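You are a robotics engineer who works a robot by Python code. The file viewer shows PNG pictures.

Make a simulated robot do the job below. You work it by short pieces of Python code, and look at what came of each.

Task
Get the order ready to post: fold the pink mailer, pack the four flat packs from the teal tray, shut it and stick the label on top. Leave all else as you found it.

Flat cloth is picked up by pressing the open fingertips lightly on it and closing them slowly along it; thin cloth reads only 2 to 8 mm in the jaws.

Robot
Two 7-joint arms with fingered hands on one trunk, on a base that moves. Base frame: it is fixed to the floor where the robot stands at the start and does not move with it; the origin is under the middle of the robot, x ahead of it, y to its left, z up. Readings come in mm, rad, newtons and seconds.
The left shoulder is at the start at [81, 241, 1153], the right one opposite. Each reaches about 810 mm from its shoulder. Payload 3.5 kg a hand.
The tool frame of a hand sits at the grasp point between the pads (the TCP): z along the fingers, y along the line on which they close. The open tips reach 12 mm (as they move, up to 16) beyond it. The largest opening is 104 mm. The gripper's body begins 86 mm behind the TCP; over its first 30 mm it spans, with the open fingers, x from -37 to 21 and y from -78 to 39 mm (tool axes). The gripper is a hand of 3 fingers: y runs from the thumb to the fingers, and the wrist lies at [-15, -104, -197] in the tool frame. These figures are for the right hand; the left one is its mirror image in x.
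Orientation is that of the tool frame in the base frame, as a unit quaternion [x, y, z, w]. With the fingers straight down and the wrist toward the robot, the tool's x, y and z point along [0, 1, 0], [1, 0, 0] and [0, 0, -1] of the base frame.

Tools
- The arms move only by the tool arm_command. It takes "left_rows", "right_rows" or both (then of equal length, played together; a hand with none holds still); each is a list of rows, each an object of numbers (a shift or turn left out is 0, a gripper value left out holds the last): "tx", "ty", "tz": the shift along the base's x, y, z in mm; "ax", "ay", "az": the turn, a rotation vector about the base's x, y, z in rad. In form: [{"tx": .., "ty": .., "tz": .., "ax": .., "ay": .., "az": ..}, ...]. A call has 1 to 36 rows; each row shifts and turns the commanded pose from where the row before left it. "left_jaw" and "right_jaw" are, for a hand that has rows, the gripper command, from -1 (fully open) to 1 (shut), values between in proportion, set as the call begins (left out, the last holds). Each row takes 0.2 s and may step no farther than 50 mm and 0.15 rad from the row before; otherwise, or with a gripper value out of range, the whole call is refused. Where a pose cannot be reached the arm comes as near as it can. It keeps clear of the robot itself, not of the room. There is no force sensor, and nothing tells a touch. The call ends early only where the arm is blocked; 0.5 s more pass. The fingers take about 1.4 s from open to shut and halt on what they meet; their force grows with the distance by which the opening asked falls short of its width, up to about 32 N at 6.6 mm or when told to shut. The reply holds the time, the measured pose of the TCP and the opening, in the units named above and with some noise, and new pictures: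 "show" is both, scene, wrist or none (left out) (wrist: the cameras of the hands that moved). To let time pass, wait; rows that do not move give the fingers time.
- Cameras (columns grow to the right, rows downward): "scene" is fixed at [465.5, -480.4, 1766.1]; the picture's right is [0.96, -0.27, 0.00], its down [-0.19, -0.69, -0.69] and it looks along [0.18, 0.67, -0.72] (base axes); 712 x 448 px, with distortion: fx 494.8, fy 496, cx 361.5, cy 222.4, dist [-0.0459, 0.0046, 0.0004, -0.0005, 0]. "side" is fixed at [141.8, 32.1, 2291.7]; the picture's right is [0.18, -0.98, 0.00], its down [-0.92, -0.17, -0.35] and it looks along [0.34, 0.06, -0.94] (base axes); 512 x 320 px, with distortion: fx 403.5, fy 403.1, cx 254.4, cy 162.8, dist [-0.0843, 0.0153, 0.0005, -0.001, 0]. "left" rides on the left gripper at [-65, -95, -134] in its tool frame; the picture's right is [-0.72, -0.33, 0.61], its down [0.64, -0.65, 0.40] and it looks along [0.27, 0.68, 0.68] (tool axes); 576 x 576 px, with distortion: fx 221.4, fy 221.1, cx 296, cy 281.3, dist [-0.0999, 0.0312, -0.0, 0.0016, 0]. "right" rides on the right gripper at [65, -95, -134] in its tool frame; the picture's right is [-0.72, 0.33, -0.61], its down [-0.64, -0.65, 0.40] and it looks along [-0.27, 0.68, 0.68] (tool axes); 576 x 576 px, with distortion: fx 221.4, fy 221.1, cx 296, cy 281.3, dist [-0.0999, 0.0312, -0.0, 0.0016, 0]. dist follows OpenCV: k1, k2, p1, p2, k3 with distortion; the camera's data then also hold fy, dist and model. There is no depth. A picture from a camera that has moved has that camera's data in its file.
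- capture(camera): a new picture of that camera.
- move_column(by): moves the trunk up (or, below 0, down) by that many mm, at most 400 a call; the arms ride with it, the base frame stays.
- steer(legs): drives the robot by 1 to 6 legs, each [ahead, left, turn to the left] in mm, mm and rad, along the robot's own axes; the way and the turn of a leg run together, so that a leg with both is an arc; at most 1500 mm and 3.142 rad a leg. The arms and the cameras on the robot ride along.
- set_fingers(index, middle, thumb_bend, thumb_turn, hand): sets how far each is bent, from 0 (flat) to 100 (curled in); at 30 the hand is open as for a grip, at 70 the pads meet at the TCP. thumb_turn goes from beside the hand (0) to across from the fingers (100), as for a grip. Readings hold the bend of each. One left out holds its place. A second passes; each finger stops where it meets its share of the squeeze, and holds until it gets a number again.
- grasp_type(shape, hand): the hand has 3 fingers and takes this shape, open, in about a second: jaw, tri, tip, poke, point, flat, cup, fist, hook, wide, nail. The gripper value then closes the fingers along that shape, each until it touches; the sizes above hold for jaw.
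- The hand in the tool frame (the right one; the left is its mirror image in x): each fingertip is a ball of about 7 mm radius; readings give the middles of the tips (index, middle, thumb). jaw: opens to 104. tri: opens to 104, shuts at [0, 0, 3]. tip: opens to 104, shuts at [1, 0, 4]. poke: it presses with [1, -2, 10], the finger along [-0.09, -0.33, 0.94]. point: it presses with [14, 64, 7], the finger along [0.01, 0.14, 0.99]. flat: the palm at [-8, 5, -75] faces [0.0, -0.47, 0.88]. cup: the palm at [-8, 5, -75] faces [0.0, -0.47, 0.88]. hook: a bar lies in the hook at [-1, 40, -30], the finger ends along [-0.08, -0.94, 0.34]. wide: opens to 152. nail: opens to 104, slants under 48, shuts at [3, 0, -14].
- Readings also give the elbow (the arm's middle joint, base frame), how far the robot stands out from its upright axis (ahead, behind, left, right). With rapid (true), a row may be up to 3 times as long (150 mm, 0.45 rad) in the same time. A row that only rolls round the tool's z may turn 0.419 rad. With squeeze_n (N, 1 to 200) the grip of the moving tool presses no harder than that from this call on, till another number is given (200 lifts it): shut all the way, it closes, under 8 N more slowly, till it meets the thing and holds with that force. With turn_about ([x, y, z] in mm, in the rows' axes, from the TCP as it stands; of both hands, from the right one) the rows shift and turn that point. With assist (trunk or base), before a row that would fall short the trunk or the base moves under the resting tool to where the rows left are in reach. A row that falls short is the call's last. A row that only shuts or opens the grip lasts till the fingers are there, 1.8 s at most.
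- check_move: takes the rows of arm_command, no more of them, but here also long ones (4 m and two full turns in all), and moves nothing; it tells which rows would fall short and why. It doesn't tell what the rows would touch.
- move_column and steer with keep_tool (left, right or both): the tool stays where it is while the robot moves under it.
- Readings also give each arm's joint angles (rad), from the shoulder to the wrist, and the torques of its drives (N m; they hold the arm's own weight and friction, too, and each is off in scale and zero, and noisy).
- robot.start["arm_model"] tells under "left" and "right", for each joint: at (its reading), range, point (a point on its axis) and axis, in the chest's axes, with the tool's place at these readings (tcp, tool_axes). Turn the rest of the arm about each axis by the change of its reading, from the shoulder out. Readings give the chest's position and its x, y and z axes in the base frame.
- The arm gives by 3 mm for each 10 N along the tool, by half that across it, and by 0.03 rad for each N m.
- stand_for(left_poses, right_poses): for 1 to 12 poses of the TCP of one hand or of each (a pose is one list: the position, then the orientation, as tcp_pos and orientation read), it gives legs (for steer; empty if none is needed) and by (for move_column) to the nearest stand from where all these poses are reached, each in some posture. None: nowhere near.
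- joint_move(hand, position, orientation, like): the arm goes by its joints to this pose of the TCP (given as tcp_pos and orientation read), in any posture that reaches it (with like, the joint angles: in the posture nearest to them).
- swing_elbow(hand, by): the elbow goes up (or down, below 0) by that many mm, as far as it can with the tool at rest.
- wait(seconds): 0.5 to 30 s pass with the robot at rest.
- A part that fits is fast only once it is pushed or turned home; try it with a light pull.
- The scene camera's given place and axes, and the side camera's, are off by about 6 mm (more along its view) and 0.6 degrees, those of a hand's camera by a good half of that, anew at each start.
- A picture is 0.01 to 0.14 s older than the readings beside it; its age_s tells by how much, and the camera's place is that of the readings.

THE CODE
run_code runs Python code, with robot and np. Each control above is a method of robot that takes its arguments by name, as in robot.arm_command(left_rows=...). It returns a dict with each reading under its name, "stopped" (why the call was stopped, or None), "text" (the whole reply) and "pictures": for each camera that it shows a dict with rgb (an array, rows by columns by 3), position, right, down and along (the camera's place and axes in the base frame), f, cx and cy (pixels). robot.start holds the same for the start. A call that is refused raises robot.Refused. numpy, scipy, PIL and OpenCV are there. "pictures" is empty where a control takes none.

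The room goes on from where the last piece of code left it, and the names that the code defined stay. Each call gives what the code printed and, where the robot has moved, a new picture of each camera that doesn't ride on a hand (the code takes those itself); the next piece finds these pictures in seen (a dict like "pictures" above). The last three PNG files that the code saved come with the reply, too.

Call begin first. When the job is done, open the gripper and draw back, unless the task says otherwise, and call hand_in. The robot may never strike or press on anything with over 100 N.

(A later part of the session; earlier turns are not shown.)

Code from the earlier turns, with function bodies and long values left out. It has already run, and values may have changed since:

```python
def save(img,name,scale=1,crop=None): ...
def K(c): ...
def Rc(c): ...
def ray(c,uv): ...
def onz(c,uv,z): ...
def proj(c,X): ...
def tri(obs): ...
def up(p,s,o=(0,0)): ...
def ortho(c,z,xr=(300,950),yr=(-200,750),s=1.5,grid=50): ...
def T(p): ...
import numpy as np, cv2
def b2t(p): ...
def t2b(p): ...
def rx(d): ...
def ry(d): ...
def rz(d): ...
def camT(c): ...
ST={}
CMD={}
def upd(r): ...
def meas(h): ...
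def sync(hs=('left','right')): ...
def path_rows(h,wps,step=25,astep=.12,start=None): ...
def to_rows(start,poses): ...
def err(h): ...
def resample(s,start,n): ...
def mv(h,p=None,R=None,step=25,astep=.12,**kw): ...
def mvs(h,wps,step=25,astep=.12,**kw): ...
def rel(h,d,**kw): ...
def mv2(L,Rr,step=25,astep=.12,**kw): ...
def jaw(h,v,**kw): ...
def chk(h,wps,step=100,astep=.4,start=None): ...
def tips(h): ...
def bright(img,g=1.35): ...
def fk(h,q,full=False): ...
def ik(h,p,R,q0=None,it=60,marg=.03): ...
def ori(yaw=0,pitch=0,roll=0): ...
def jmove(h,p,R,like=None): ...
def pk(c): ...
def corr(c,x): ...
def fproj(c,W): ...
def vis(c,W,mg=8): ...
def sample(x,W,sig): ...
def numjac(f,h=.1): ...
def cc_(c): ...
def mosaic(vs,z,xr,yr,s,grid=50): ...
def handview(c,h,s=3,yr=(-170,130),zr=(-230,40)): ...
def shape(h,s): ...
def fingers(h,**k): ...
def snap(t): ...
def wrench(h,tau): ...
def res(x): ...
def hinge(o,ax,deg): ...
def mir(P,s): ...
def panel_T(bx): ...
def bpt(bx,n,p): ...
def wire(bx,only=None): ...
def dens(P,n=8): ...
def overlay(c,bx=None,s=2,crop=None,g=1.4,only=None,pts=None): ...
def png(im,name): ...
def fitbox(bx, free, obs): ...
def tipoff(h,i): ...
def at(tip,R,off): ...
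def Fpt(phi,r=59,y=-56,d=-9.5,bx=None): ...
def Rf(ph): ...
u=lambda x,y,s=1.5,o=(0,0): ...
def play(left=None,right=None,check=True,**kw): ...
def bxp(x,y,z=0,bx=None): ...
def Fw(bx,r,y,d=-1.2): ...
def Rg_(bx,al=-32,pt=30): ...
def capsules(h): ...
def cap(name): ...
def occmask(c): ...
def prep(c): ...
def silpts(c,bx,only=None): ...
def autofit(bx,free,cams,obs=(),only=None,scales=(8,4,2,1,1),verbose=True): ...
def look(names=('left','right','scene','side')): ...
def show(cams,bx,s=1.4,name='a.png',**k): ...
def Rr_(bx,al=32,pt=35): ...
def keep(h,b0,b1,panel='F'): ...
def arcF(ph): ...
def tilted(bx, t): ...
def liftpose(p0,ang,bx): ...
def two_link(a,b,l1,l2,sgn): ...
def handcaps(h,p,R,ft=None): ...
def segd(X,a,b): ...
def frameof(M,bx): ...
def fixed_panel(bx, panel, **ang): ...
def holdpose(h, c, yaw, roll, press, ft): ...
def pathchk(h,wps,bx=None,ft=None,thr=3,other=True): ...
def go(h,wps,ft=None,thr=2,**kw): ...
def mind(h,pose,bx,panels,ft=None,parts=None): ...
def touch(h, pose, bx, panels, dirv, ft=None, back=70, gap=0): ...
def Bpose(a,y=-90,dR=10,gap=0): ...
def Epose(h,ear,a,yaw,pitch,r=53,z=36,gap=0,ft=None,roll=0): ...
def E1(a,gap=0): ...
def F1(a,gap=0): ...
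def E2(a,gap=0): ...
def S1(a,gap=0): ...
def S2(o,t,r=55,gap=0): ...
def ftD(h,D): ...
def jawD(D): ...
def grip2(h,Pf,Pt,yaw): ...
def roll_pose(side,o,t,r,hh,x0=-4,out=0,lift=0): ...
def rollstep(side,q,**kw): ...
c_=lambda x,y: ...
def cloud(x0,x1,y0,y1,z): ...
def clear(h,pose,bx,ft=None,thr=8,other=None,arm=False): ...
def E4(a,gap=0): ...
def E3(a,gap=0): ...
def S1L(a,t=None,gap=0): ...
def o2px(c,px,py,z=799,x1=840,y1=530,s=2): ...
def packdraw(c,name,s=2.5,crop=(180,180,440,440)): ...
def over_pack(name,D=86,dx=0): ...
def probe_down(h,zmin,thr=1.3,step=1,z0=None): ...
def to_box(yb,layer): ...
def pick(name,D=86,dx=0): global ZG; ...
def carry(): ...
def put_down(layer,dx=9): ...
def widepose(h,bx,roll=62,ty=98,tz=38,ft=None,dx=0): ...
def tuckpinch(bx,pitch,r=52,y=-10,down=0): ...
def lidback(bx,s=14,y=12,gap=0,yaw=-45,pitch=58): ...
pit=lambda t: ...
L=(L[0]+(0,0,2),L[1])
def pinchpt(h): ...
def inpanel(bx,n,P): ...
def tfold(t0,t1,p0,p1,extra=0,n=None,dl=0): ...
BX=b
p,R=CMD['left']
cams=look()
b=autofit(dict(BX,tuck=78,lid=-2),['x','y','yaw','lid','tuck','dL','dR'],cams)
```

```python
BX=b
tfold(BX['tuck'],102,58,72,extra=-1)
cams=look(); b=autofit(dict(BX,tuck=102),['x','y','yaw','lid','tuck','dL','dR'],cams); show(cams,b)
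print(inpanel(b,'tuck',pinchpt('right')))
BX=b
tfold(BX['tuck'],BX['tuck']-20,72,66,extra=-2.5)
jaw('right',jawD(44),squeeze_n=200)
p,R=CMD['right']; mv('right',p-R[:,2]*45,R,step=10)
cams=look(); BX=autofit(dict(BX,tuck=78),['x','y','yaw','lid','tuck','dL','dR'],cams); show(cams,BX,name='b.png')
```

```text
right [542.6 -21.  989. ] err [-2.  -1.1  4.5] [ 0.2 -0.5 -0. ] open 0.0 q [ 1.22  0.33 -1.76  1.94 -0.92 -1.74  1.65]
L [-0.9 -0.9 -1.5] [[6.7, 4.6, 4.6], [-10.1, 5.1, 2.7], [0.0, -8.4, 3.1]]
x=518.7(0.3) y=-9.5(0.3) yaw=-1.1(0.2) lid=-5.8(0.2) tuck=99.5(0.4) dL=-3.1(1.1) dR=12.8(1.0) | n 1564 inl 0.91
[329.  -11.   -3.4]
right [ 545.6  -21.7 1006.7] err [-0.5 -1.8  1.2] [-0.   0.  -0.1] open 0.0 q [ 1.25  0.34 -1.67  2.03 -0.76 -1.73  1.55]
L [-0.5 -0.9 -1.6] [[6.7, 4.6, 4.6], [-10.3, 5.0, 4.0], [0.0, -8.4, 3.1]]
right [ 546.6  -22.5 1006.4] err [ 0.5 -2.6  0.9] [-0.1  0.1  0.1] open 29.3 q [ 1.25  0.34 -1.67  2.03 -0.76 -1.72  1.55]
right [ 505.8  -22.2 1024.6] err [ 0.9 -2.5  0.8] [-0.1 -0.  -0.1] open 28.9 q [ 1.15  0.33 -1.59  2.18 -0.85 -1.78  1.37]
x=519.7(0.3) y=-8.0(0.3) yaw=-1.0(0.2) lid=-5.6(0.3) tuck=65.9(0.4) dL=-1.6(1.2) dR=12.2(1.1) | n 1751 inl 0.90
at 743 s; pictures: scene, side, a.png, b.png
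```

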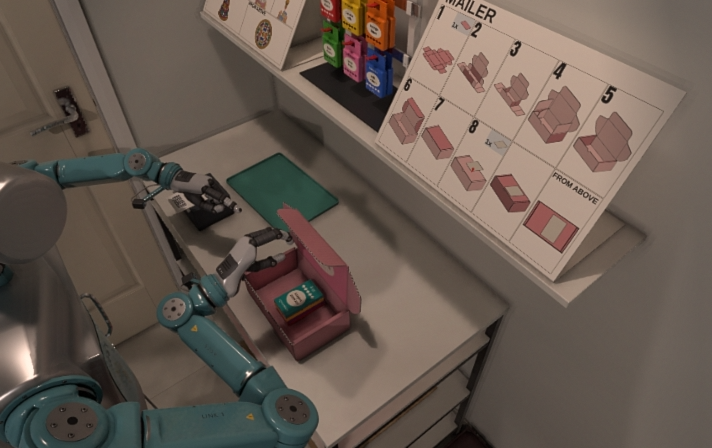

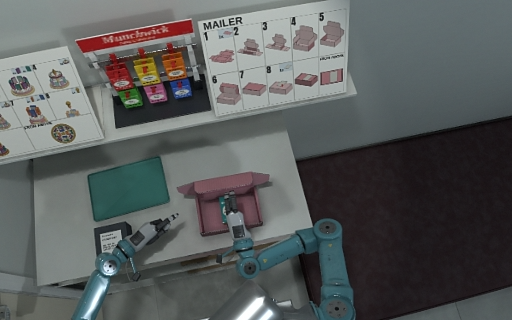

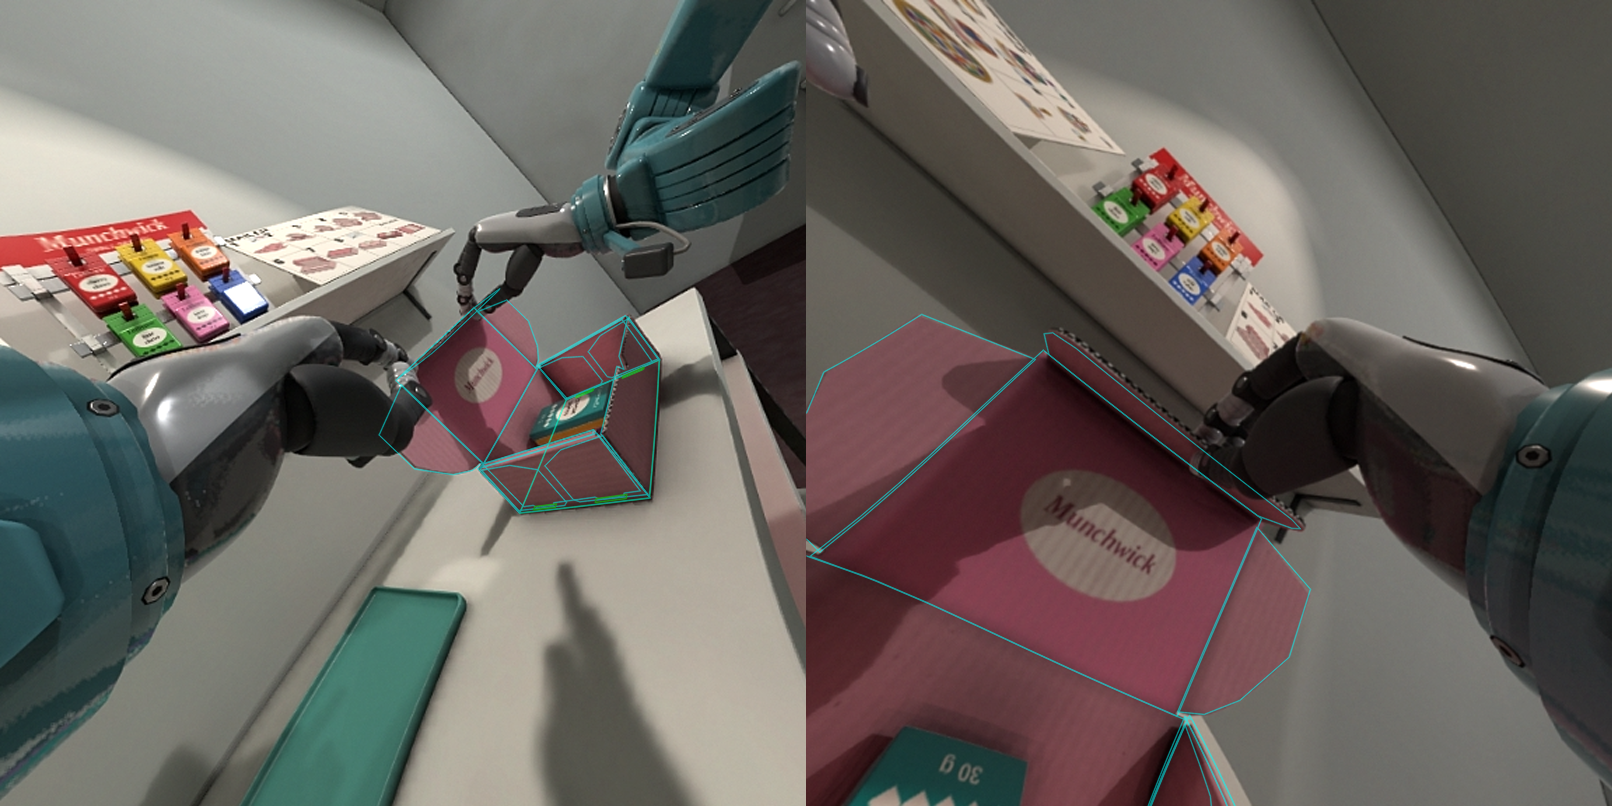

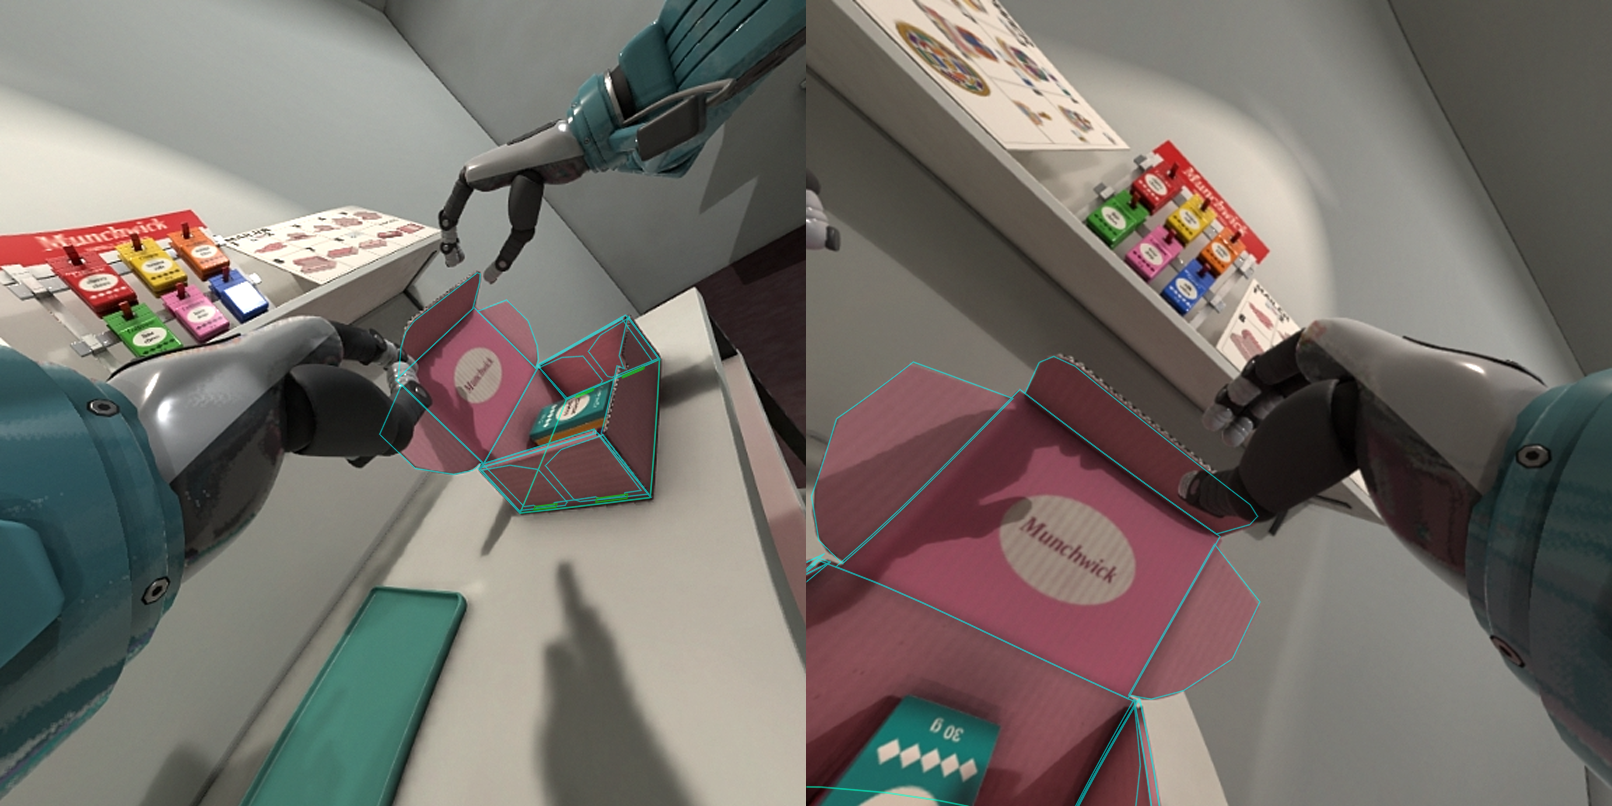

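```python
DN={'left':('dL',1),'right':('dR',-1)}
def dpose(h,bx,hy,tau=20,s=97,r=50,down=0,c=None):
    n,sg=DN[h]; R=ori(bx['yaw']+sg*hy,0,-sg*(90-tau))
    P=bpt(bx,n,(140+s,sg*(101+r),-1.15) if c is None else c)
    return (P-(0,0,down)-R@np.array([0,0,3.3]),R)
hyf=lambda t:np.interp(t,[0,12,30,60,96],[5,15,30,45,56])
Q={'left':None,'right':None}
for t,a in[(5,-5),(30,-5),(60,-5),(96,-5),(96,15),(96,30),(96,45),(96,55)]:
    b=dict(BX,dL=t,dR=t,lid=a); P={h:dpose(h,b,hyf(t)) for h in DN}
    for h in DN:
        Q[h],e=ik(h,*P[h],q0=Q[h]); pts=fk(h,Q[h],True)[2]
        print(t,a,h,P[h][0],round(e,3),Q[h].round(1),pts[5].round(),'|',clear(h,P[h],b,ftD(h,16.5),thr=7,other=P['left' if h=='right' else 'right']))
```

```text
5 -5 left [595.2 144.7 952.3] 0.001 [ 1.1  1.  -1.3  1.7  1.4 -0.1  1.1] [ 465.  319. 1006.] | idxT/dL:0 thT/dL:0 midT/dL:1 idx2/dL:4
5 -5 right [ 589.8 -163.2  952.3] 0.0 [ 1.3  1.1 -1.5  1.8  0.5 -0.   2.2] [ 453. -332. 1006.] | thT/dR:0 idxT/dR:0 midT/dR:1 idx2/dR:4
30 -5 left [573.3 138.6 953.9] 0.0 [ 0.5  0.7 -0.5  2.1  0.2 -0.7  1.9] [ 390.  255. 1007.] | idxT/dL:0 thT/dL:0 midT/dL:1 idx2/dL:5
30 -5 right [ 568.1 -156.4  953.9] 0.0 [ 0.7  0.9 -0.8  2.1  0.1 -0.7  2.3] [ 380. -266. 1007.] | idxT/dR:0 thT/dR:0 midT/dR:1 idx2/dR:5
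60 -5 left [553.7 120.6 955.4] 0.0 [ 0.4  0.4 -0.5  2.2 -0.2 -1.1  2. ] [ 346.  185. 1009.] | idxT/dL:-0 thT/dL:-0 midT/dL:2 idx2/dL:6 th1/dL:6
60 -5 right [ 549.1 -137.7  955.4] 0.0 [ 0.6  0.7 -0.8  2.3 -0.2 -1.1  2.4] [ 340. -195. 1009.] | idxT/dR:-1 thT/dR:-0 midT/dR:1 idx2/dR:6 th1/dR:6
96 -5 left [545.6  90.2 955.9] 0.0 [ 0.4  0.2 -0.6  2.2 -0.6 -1.3  2.1] [ 330.  114. 1009.] | idxT/dL:-3 thT/dL:-3 midT/dL:1 th1/dL:3 idx2/dL:6
96 -5 right [ 542.2 -107.1  955.9] 0.0 [ 0.6  0.5 -0.9  2.2 -0.5 -1.4  2.4] [ 326. -123. 1009.] | idxT/dR:-3 thT/dR:-3 midT/dR:0 th1/dR:3 idx2/dR:6
96 15 left [513.8  90.8 935.5] 0.0 [ 0.3  0.2 -0.7  2.3 -0.7 -1.2  2.1] [298. 114. 989.] | thT/dL:-3 idxT/dL:-3 th1/dL:1 midT/dL:1 idx2/dL:6
96 15 right [ 510.3 -106.5  935.5] 0.0 [ 0.5  0.5 -0.9  2.3 -0.6 -1.4  2.4] [ 294. -123.  989.] | idxT/dR:-3 thT/dR:-3 th1/dR:1 midT/dR:1 idx2/dR:6
96 30 left [495.6  91.1 913.6] 0.0 [ 0.2  0.3 -0.7  2.3 -0.7 -1.2  2.2] [280. 115. 967.] | idxT/dL:-3 thT/dL:-3 th1/dL:0 midT/dL:1 idx2/dL:6
96 30 right [ 492.1 -106.2  913.6] 0.0 [ 0.4  0.5 -1.   2.3 -0.7 -1.4  2.5] [ 275. -122.  967.] | idxT/dR:-3 thT/dR:-3 th1/dR:0 midT/dR:1 idx2/dR:6
96 45 left [483.6  91.3 887.8] 0.0 [ 0.1  0.3 -0.7  2.2 -0.8 -1.1  2.3] [268. 115. 941.] | idxT/dL:-3 thT/dL:-2 midT/dL:2 th1/dL:2 idx2/dL:6
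96 45 right [ 480.2 -106.   887.8] 0.0 [ 0.3  0.5 -1.   2.3 -0.8 -1.4  2.6] [ 264. -122.  941.] | idxT/dR:-3 thT/dR:-2 midT/dR:2 th1/dR:2 idx2/dR:6
96 55 left [479.6  91.4 869.2] 0.0 [ 0.1  0.3 -0.7  2.2 -0.9 -1.1  2.3] [264. 115. 923.] | midT/sL:-6 midT/iL:-6 idxT/dL:-3 mid2/oL:-3 mid2/sL:-2 thT/dL:-2 midT/oL:-2 midT/eFL:0
96 55 right [ 476.1 -105.9  869.2] 0.0 [ 0.3  0.5 -1.   2.2 -0.8 -1.3  2.6] [ 259. -122.  922.] | midT/sR:-6 midT/iR:-6 idxT/dR:-3 mid2/oR:-3 mid2/sR:-2 thT/dR:-2 midT/oR:-2 midT/eFR:0
at 743 s; pictures: none, as the robot has not moved
```

```python
hyf=lambda t:np.interp(t,[-5,12,30,60,96],[15,20,32,44,52])
shape('left','jaw')
P={h:dpose(h,BX,hyf(BX[DN[h][0]]),tau=22) for h in DN}
pre={h:(P[h][0]-P[h][1][:,2]*40,P[h][1]) for h in DN}
go('right',[((480,-120,1030),ori(0,55,15)),((500,-215,990),ori(-10,20,50)),pre['right']],jaw=jawD(44),ft=ftD('right',44))
go('left',[((510,220,970),ori(-15,15,-45)),pre['left']],jaw=jawD(44),ft=ftD('left',44))
cams=look(); BX=autofit(BX,['x','y','yaw','lid','tuck','dL','dR'],cams); show(cams,BX)
```

```text
Traceback (most recent call last):
  File "code125", line 5, in <module>
    go('right',[((480,-120,1030),ori(0,55,15)),((500,-215,990),ori(-10,20,50)),pre['right']],jaw=jawD(44),ft=ftD('right',44))
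    ~~^^^^^^^^^^^^^^^^^^^^^^^^^^^^^^^^^^^^^^^^^^^^^^^^^^^^^^^^^^^^^^^^^^^^^^^^^^^^^^^^^^^^^^^^^^^^^^^^^^^^^^^^^^^^^^^^^^^^^^^
  File "code50", line 11, in go
    return mvs(h,wps,**kw)
  File "code25", line 13, in play
    if 'short' in t: raise RuntimeError('PRECHECK (n=%d): '%len(idx)+' | '.join(l for l in t.split('\n') if 'short' in l))
                     ^^^^^^^^^^^^^^^^^^^^^^^^^^^^^^^^^^^^^^^^^^^^^^^^^^^^^^^^^^^^^^^^^^^^^^^^^^^^^^^^^^^^^^^^^^^^^^^^^^^^^
RuntimeError: PRECHECK (n=16): right hand would fall short: row 5, 6, 7, 8, 9, 10, 11, 12 (row 5: joint 4 at its end (1 is at the shoulder); short by 13.0 mm and 0.035 rad; another posture of the arm reaches the last pose; with assist the robot looks for a place from which the rows are in reach)
at 745 s; pictures: scene, side
```

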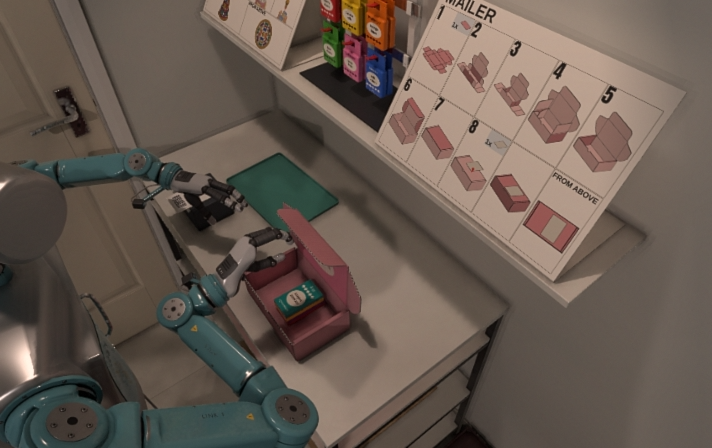

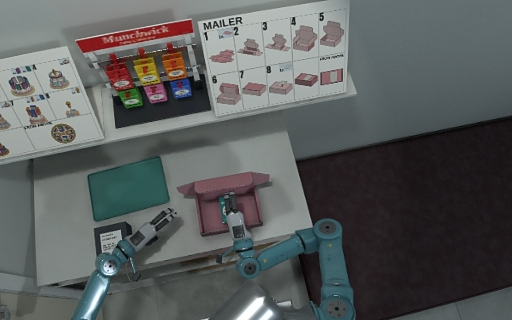

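```python
go('right',[((510,-60,1060),ori(5,40,0)),((545,-190,1050),ori(5,20,25)),((565,-225,1000),ori(-12,5,55)),pre['right']],jaw=jawD(44),ft=ftD('right',44))
go('left',[((520,220,970),ori(-10,12,-50)),pre['left']],jaw=jawD(44),ft=ftD('left',44))
cams=look(); BX=autofit(BX,['x','y','yaw','lid','tuck','dL','dR'],cams); show(cams,BX)
```

```text
right [ 569.2 -199.6  969. ] err [-1.5 -2.9  1.1] [-0.  -0.1 -0. ] open 28.9 q [ 0.41  0.79 -0.24  2.02  0.89 -0.67  1.33]
left [589.7 177.2 966.9] err [-2.3 -3.1  0.1] [ 0.2 -0.1  0.2] open 28.3 q [ 0.75  0.96 -0.7   1.87  1.04 -0.43  1.37]
x=521.1(0.4) y=-8.5(0.3) yaw=-1.3(0.2) lid=-4.8(0.3) tuck=67.2(0.6) dL=-1.7(1.2) dR=10.9(0.9) | n 1735 inl 0.82
at 756 s; pictures: scene, side, a.png
```

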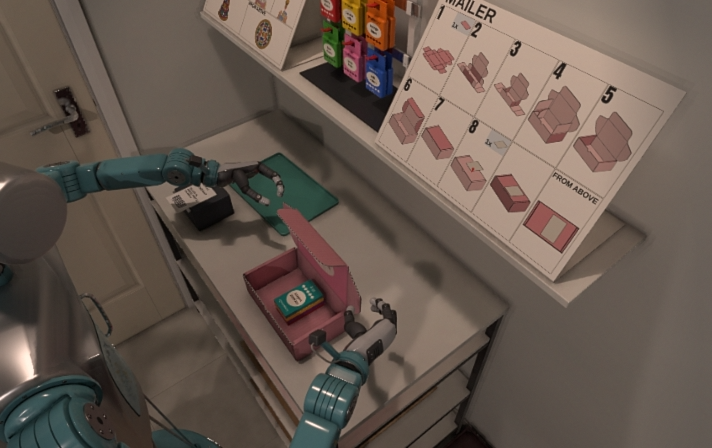

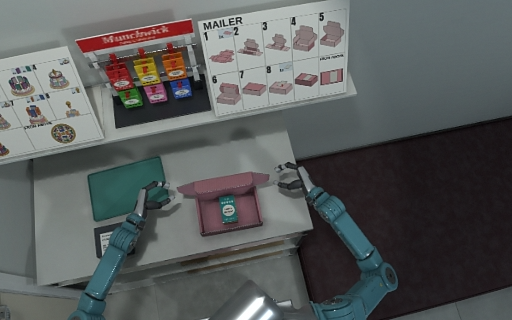

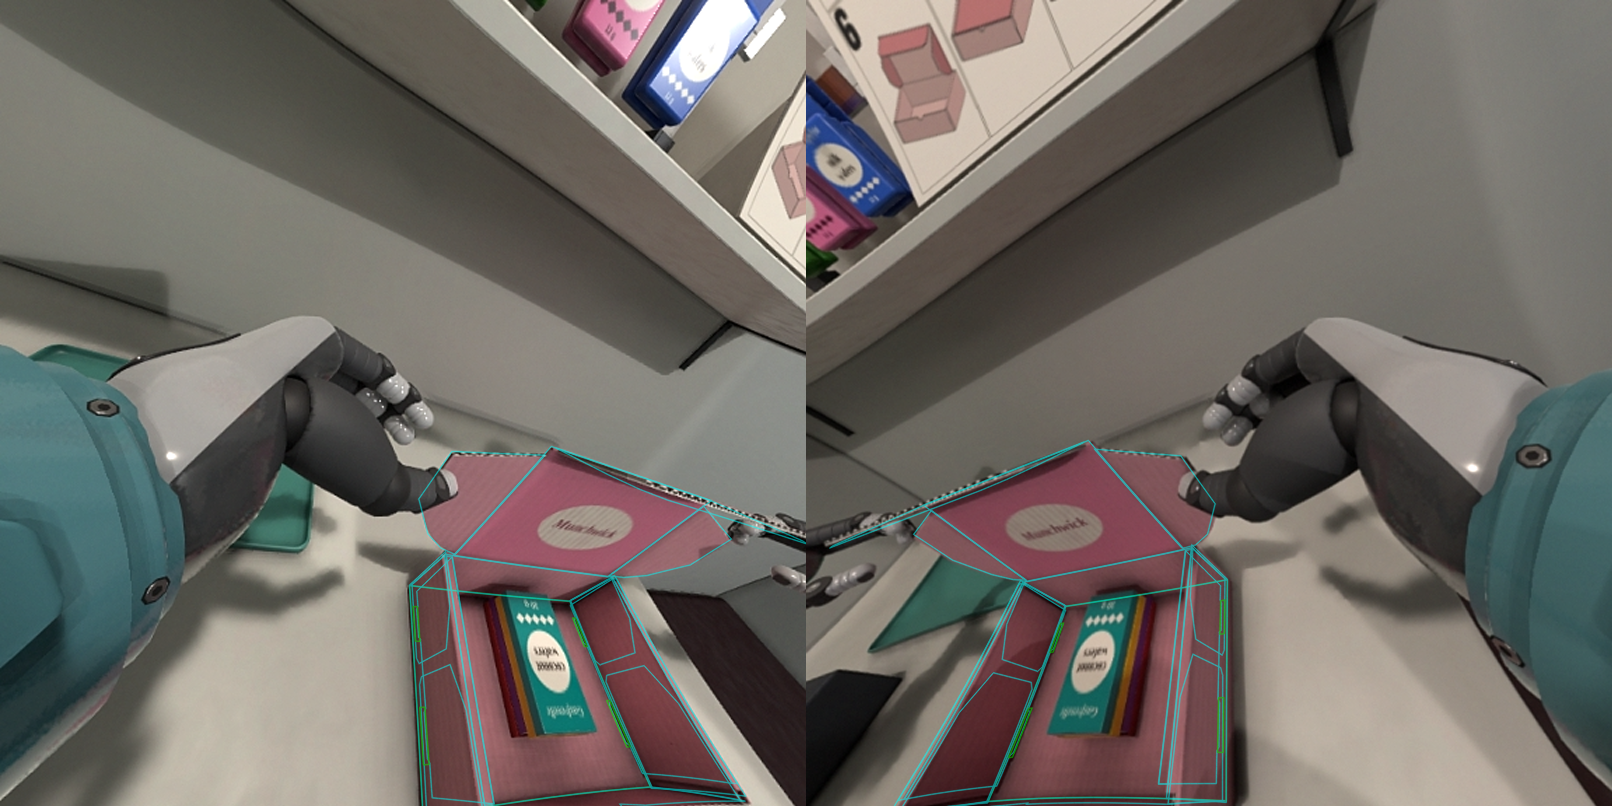

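```python
TAU=22
BIAS={h:err(h)[0].copy() for h in DN}; print(BIAS)
def dp(h,b,down=0,c=None,hy=None):
    p,R=dpose(h,b,hyf(b[DN[h][0]]) if hy is None else hy,tau=TAU,down=down,c=c); return (p-BIAS[h],R)
seq={h:[dp(h,BX)]+[dp(h,dict(BX,dL=t,dR=t,lid=a)) for t,a in[(20,-5),(40,-5),(60,-5),(80,-5),(97,-5),(97,10),(97,25),(97,38),(97,50)]] for h in DN}
print(robot.check_move(**{h+'_rows':to_rows(CMD[h],seq[h]) for h in DN})['text'])
mv2([seq['left'][0]],[seq['right'][0]],step=8)
cams=look(); b=autofit(BX,['x','y','yaw','lid','tuck','dL','dR'],cams); show(cams,b)
for h in DN: print(inpanel(b,DN[h][0],pinchpt(h)))
```

```text
{'left': array([-2.3, -3.1,  0.1]), 'right': array([-1.5, -2.9,  1.1])}
every row is in reach
left fingertips at the last pose, as now bent (base frame): [[427.0, 286.0, 882.0], [421.0, 288.0, 866.0], [411.0, 244.0, 877.0]]
right fingertips at the last pose, as now bent (base frame): [[506.0, 77.0, 883.0], [503.0, 72.0, 868.0], [466.0, 97.0, 878.0]]
left [602.7 144.  951.8] err [-2.  -2.7 -0.1] [ 0.2 -0.1 -0. ] open 28.3 q [ 0.76  0.83 -0.71  1.81  0.94 -0.46  1.39]
right [ 585.  -163.7  952.6] err [-1.  -3.4  0.9] [-0.1  0.  -0.1] open 28.9 q [ 0.47  0.65 -0.32  1.97  0.76 -0.69  1.34]
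x=520.6(0.4) y=-9.1(0.3) yaw=-1.1(0.2) lid=-4.9(0.3) tuck=66.6(0.5) dL=-3.8(1.2) dR=10.6(1.3) | n 1520 inl 0.88
[236.9 151.8  -0.3]
[ 236.8 -151.    -1.3]
at 758 s; pictures: scene, side, a.png
```

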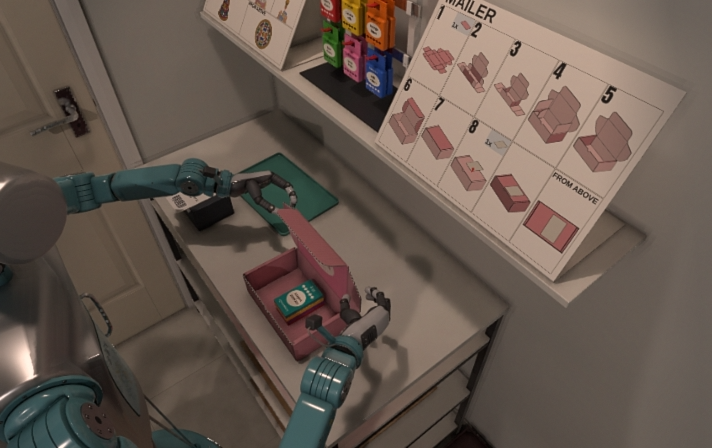

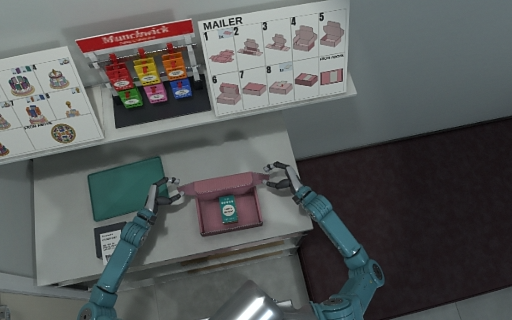

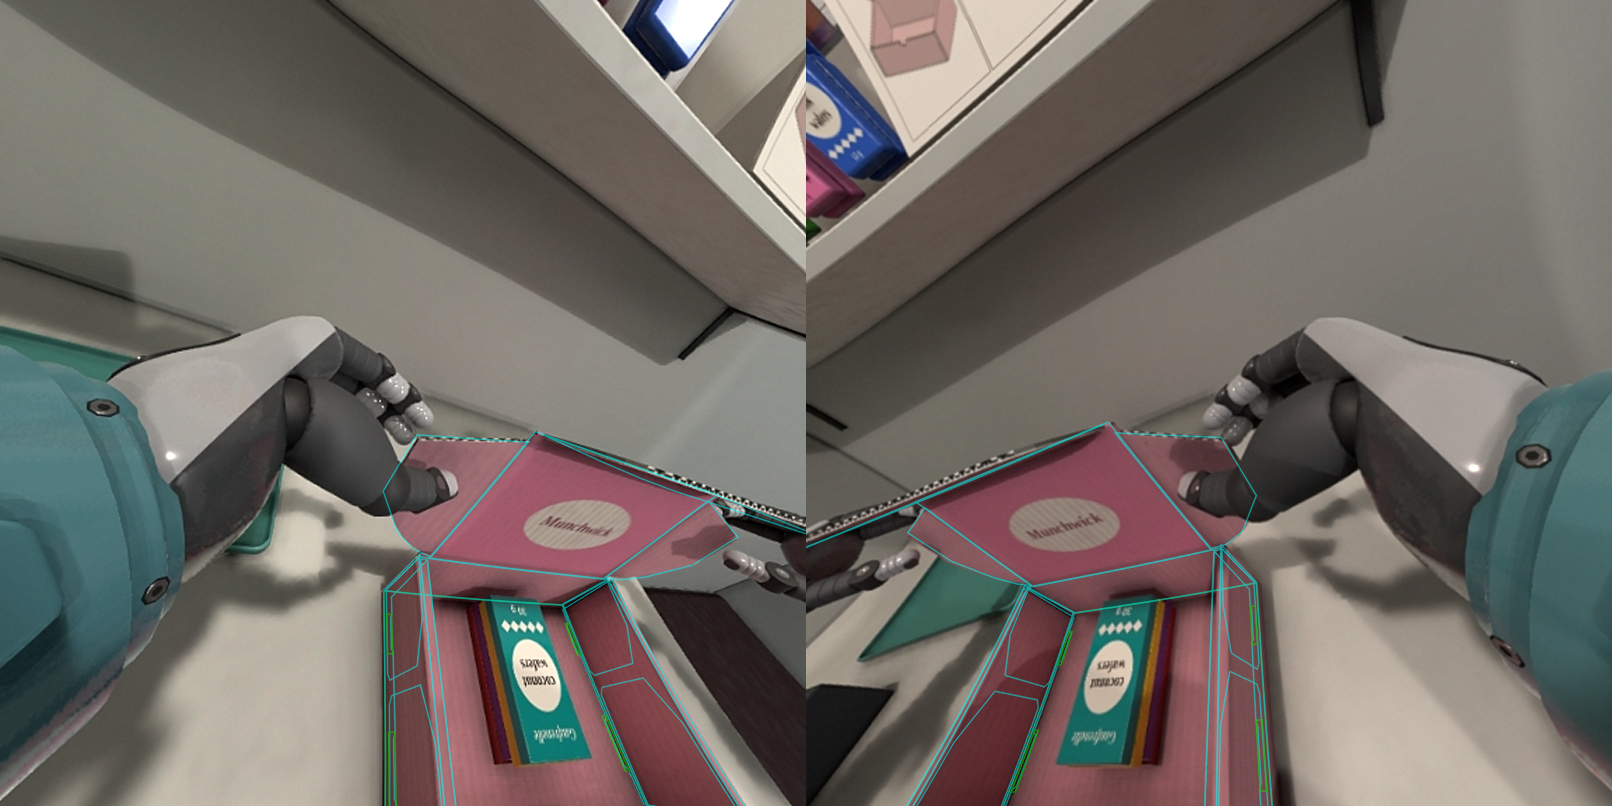

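```python
BX=dict(b,dL=-3)
play(left=[CMD['left']],right=[CMD['right']],left_jaw=1.,right_jaw=1.,squeeze_n=25)
print(ST['left_fingertips'],ST['right_fingertips'])
def dmove(b1,hy1,down=0,n=12,b0=None,dy=0):
    global HY,BC
    b0=b0 or BC; S={h:[] for h in DN}
    for u in np.linspace(0,1,n+1)[1:]:
        bb={k:b0[k]+(b1.get(k,b0[k])-b0[k])*u for k in b0}
        for i,h in enumerate(DN):
            S[h].append(dp(h,bb,down=DW[0]+(down-DW[0])*min(1,3*u),c=CP[h],hy=HY[i]+(hy1[i]-HY[i])*u))
    play(left=S['left'],right=S['right']); HY=list(hy1); BC=bb; DW[0]=down
def dlook(free=('x','y','yaw','lid','tuck','dL','dR')):
    global cams
    cams=look(); b=autofit(BC,list(free),cams); show(cams,b)
    print([inpanel(b,DN[h][0],pinchpt(h)).round(1) for h in DN], ST['left_fingertips'],ST['right_fingertips']); return b
BC=dict(BX); DW=[0]; HY=[hyf(-1.7),hyf(10.9)]
CP={h:inpanel(BX,DN[h][0],pinchpt(h)) for h in DN}; print(CP)
dmove(dict(dL=20,dR=22),(40,40),down=1.5)
b=dlook()
```

```text
left [603.3 144.1 951.9] err [-1.5 -2.6  0. ] [ 0.3 -0.  -0.1] open 0.0 q [ 0.77  0.83 -0.71  1.81  0.94 -0.46  1.38]
right [ 585.7 -161.4  952.2] err [-0.3 -1.1  0.5] [-0.  -0.1 -0.1] open 0.3 q [ 0.47  0.65 -0.32  1.97  0.76 -0.7   1.34]
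[[-7.7, 5.6, 3.0], [9.7, 5.9, 3.5], [-1.3, -6.9, 3.0]] [[5.4, 5.3, 4.1], [-10.6, 5.0, 3.8], [0.2, -7.3, 1.9]]
{'left': array([237.1, 152. ,  -1.6]), 'right': array([ 236.5, -148.6,   -1.5])}
left [583.4 143.9 952.3] err [-0.8 -0.7  0.5] [ 0.4 -0.2  0.1] open 0.0 q [ 0.43  0.48 -0.42  2.12  0.05 -0.94  1.84]
right [ 576.5 -157.3  952.9] err [-0.7 -2.   2.6] [-0.2 -0.3  0.3] open 0.3 q [ 0.32  0.31 -0.23  2.16  0.09 -0.96  1.6 ]
x=521.1(0.5) y=-6.7(0.3) yaw=-1.7(0.3) lid=-5.5(0.3) tuck=67.5(0.5) dL=19.0(1.5) dR=22.8(2.4) | n 1242 inl 0.90
[array([235.7, 153.1,   0.5]), array([ 236.5, -149. ,   -3.3])] [[-8.4, 4.8, 2.6], [10.4, 6.3, 4.0], [-0.2, -7.1, 3.4]] [[7.4, 4.5, 4.3], [-11.0, 5.8, 4.6], [0.2, -7.3, 1.9]]
at 764 s; pictures: scene, side, a.png
```

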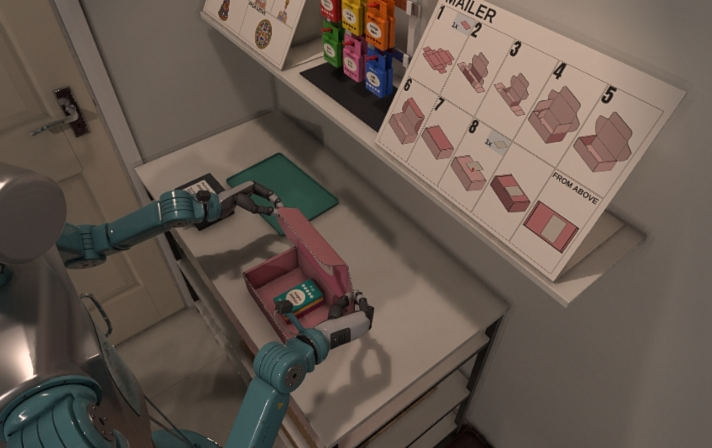

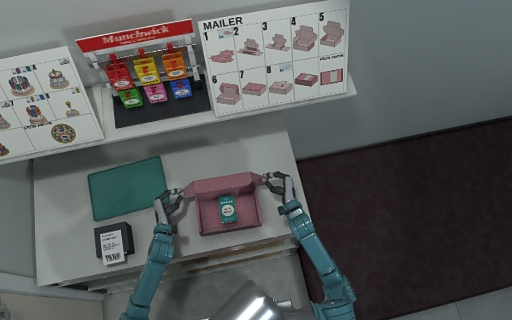

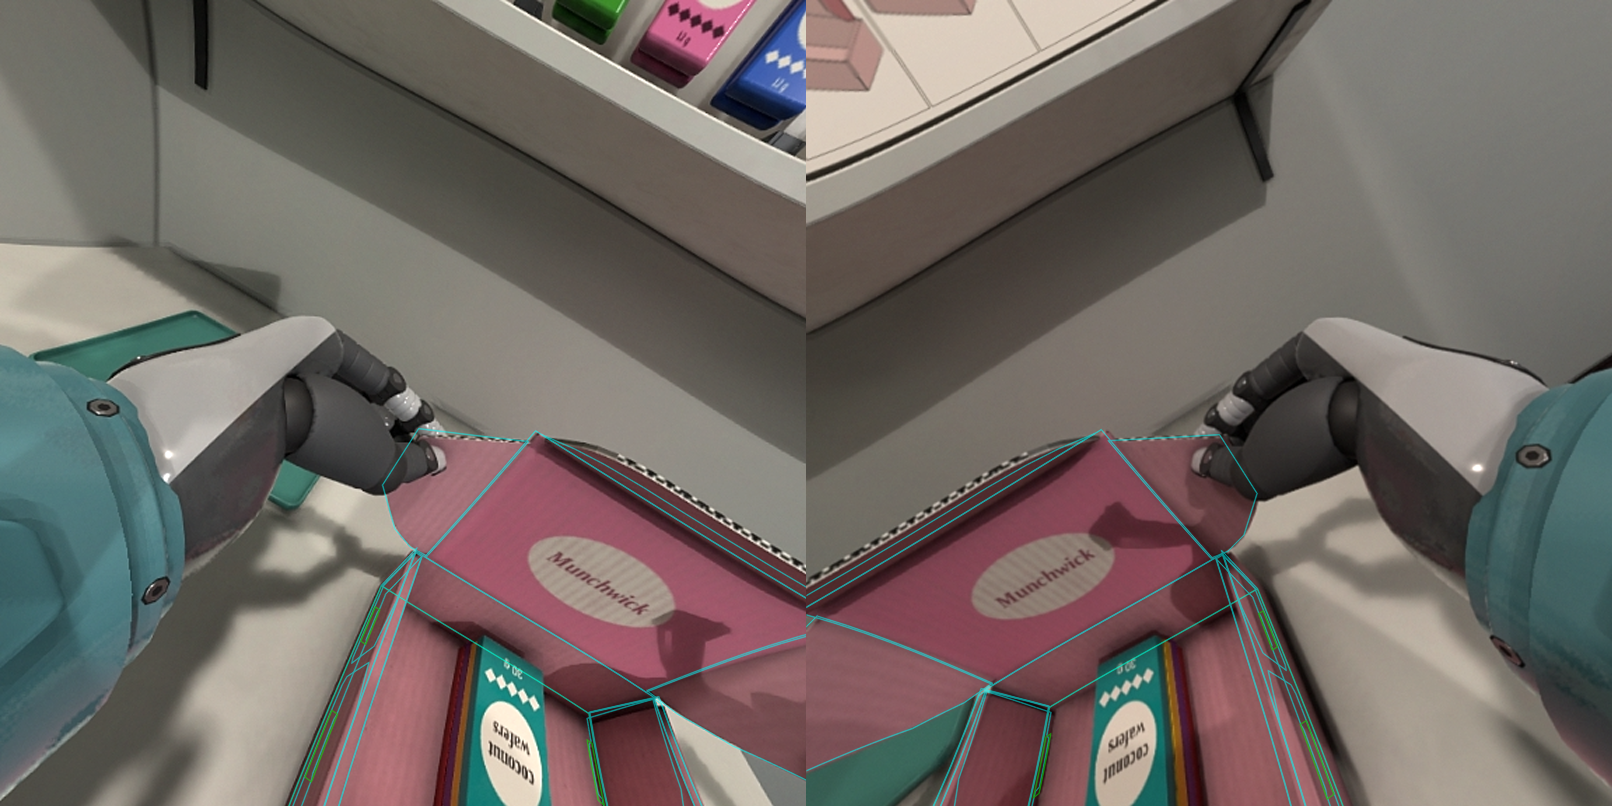

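```python
dmove(dict(dL=42,dR=42),(48,48),down=1.5,n=10)
dmove(dict(dL=65,dR=65),(52,52),down=1.5,n=10)
b=dlook()
```

```text
left [566.6 134.4 950.9] err [-0.2 -0.8 -2.2] [ 0.2 -0.2  0.3] open 0.0 q [ 0.36  0.34 -0.44  2.2  -0.21 -1.09  1.9 ]
right [ 560.7 -150.3  954.1] err [-2.1 -3.8  2.7] [ 0.  -0.3  0. ] open 0.3 q [ 0.28  0.23 -0.32  2.24 -0.2  -1.07  1.75]
left [552.5 120.8 951.2] err [-1.3  1.5 -2.9] [ 0.1 -0.4  0.2] open 0.0 q [ 0.33  0.26 -0.5   2.24 -0.38 -1.16  1.94]
right [ 550.1 -135.2  954. ] err [-1.1 -4.   1.7] [-0.2 -0.1 -0.4] open 0.3 q [ 0.29  0.23 -0.45  2.26 -0.39 -1.17  1.9 ]
x=518.7(0.3) y=-4.1(0.3) yaw=-2.9(0.1) lid=-5.4(0.2) tuck=67.5(0.4) dL=70.6(2.0) dR=67.2(2.9) | n 894 inl 0.83
[array([232.1, 153.2,  -6.7]), array([ 235.8, -145.2,  -10.1])] [[-8.4, 4.8, 2.6], [11.1, 3.8, 1.8], [-2.4, -8.2, 2.7]] [[5.7, 3.5, 4.0], [-13.6, 2.7, 3.1], [0.3, -8.5, 2.4]]
at 769 s; pictures: scene, side, a.png
```

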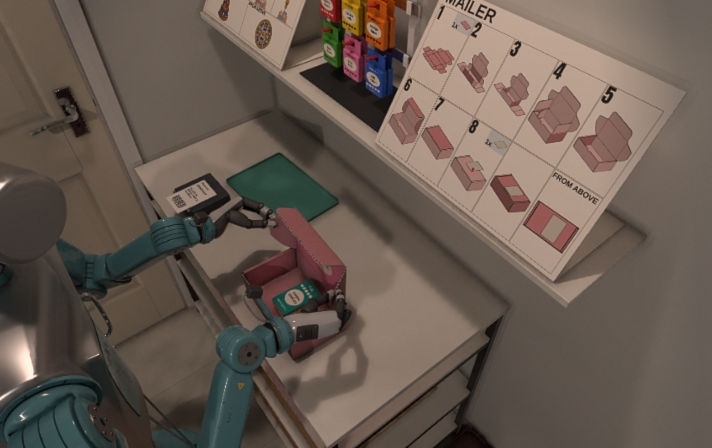

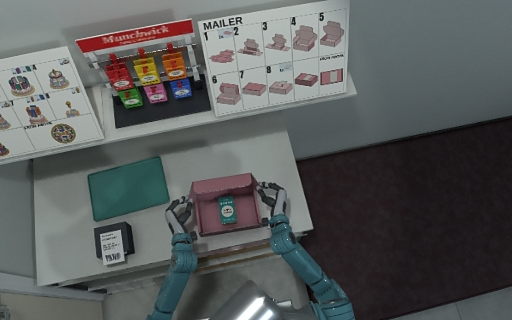

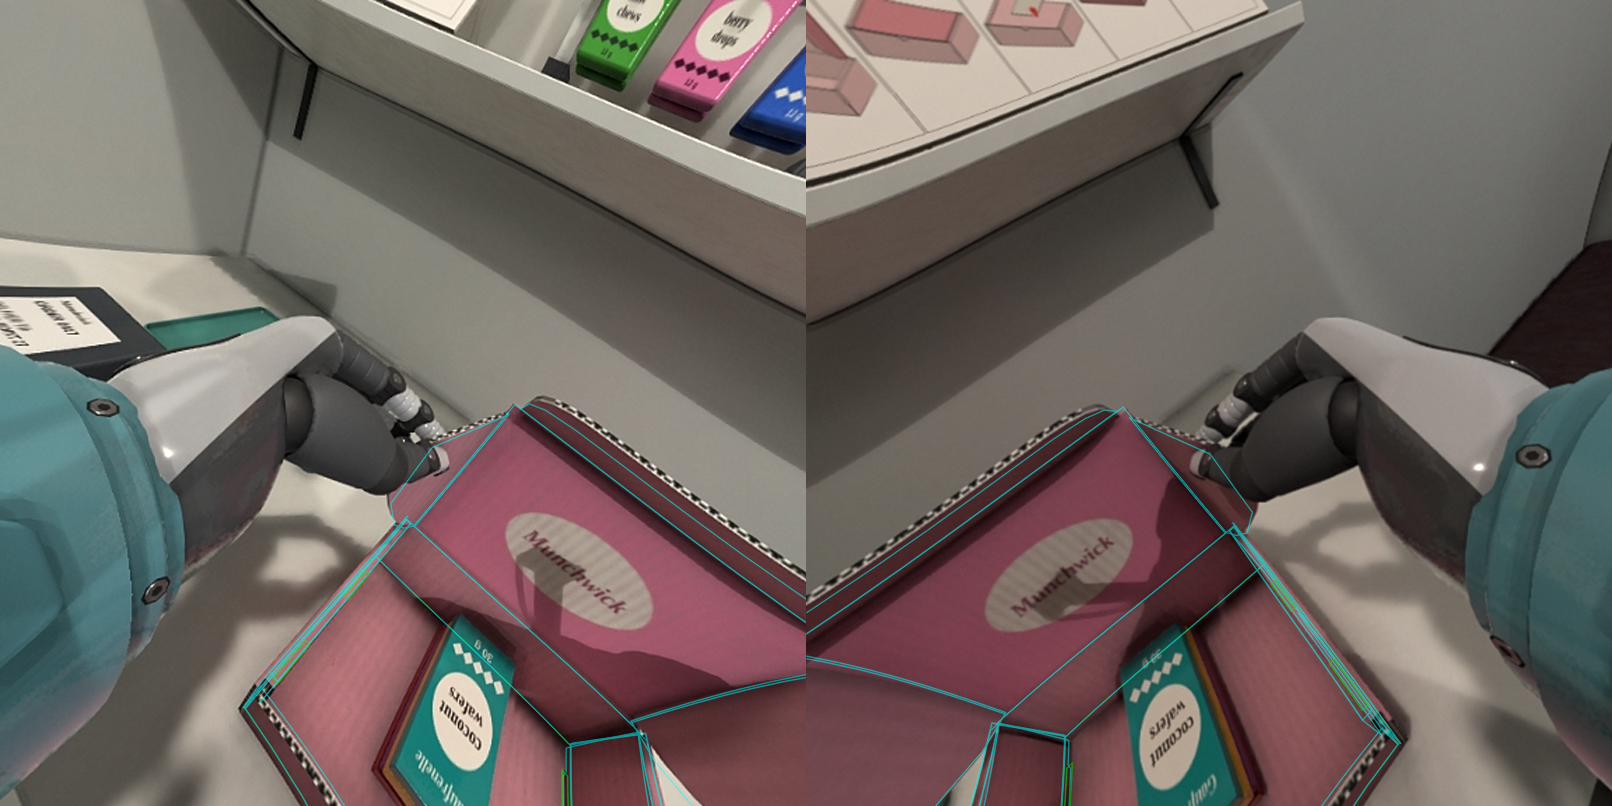

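```python
def dangles(b):
    b=dict(b)
    for h in DN:
        n,sg=DN[h]; c=inpanel(b,'lid',pinchpt(h)); b[n]=float(np.degrees(np.arctan2(c[2],sg*c[1]-101))+1.3); print(h,c.round(1),'r',np.hypot(c[2],sg*c[1]-101).round(1),'ang',round(b[n],1))
    return b
def dlook():
    global cams
    cams=look(); b=dangles(BC); 
    for _ in range(2): b=dangles(autofit(b,['x','y','yaw','lid','tuck'],cams))
    show(cams,b); return b
b=dlook()
def rebase(b):
    # take the fitted box as the plan's box; the hands' present commands stay the start
    global BC,BX
    BC=dict(b); BX=dict(b)
    for h in DN: CP[h]=inpanel(b,DN[h][0],pinchpt(h)); BIAS[h]=pinchpt(h)-(CMD[h][0]+CMD[h][1]@np.array([0,0,3.3]))-(0,0,DW[0])
    print(CP,BIAS)
def dp(h,b,down=0,c=None,hy=None):
    p,R=dpose(h,dict(b),hy-DN[h][1]*(b['yaw']+1.1),tau=TAU,down=down,c=c); return (p-BIAS[h],R)
rebase(b)
```

```text
left [232.7 128.6  44.3] r 52.2 ang 59.3
right [ 235.6 -123.7   42. ] r 47.7 ang 62.9
x=518.6(0.2) y=-4.1(0.3) yaw=-2.8(0.1) lid=-5.3(0.2) tuck=67.4(0.4) | n 891 inl 0.82
left [232.2 124.6  46.5] r 52.2 ang 64.4
right [ 235.8 -127.5   36.8] r 45.3 ang 55.5
x=518.6(0.2) y=-4.1(0.3) yaw=-2.8(0.1) lid=-5.4(0.2) tuck=67.4(0.4) | n 894 inl 0.83
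left [232.1 124.6  46.7] r 52.3 ang 64.4
right [ 235.8 -127.5   37. ] r 45.5 ang 55.7
{'left': array([232.1, 153.3,  -1.2]), 'right': array([ 235.8, -146.5,   -1. ])} {'left': array([-1.3,  1.5, -4.4]), 'right': array([-1.1, -4.1,  0.2])}
at 769 s; pictures: a.png
```

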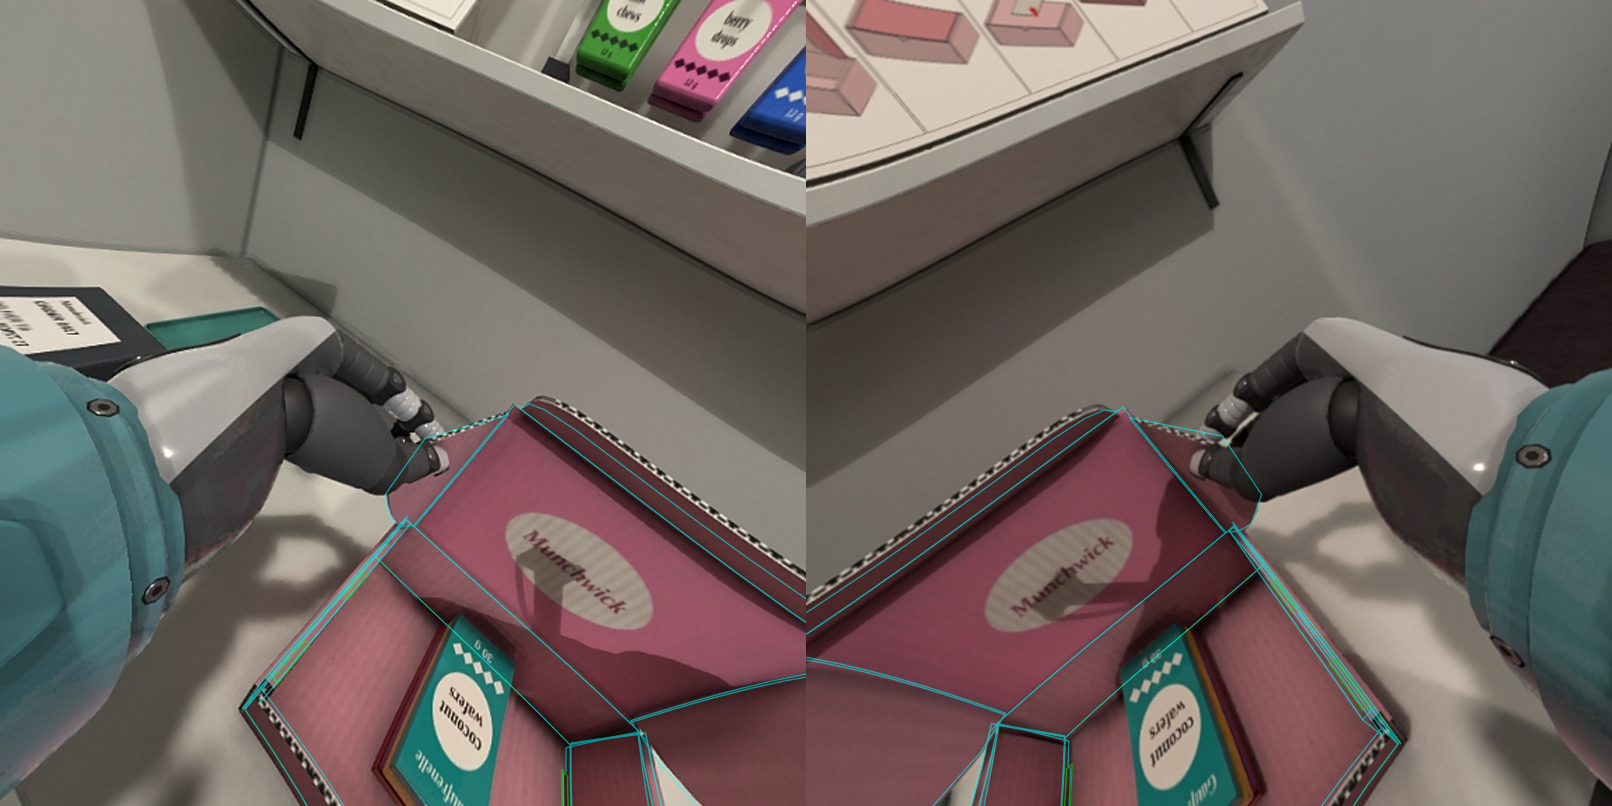

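```python
dmove(dict(dL=96,dR=96),(60,60),down=1.5,n=14)
b=dlook()
```

```text
left [545.7  97.1 954. ] err [-1.   5.8 -0.6] [ 0.8 -0.2  1.9] open 0.0 q [ 0.44  0.21 -0.74  2.19 -0.65 -1.42  2.15]
right [ 542.5 -110.2  954.9] err [-1.6 -9.9  1.9] [-0.5  0.1 -2. ] open 0.3 q [ 0.42  0.21 -0.71  2.21 -0.66 -1.44  2.14]
left [234.4 101.1  52.2] r 52.2 ang 91.2
right [ 235.9 -103.3   45.5] r 45.6 ang 88.5
x=517.0(0.2) y=-1.4(0.3) yaw=-2.8(0.1) lid=-6.3(0.3) tuck=66.9(0.5) | n 846 inl 0.89
left [233.8  98.5  52. ] r 52.1 ang 94.1
right [ 235.4 -105.9   45.3] r 45.5 ang 85.2
x=517.0(0.2) y=-1.3(0.3) yaw=-2.8(0.1) lid=-6.3(0.3) tuck=66.9(0.5) | n 861 inl 0.90
left [233.8  98.4  52. ] r 52.1 ang 94.2
right [ 235.4 -106.    45.3] r 45.5 ang 85.0
at 773 s; pictures: scene, side, a.png
```

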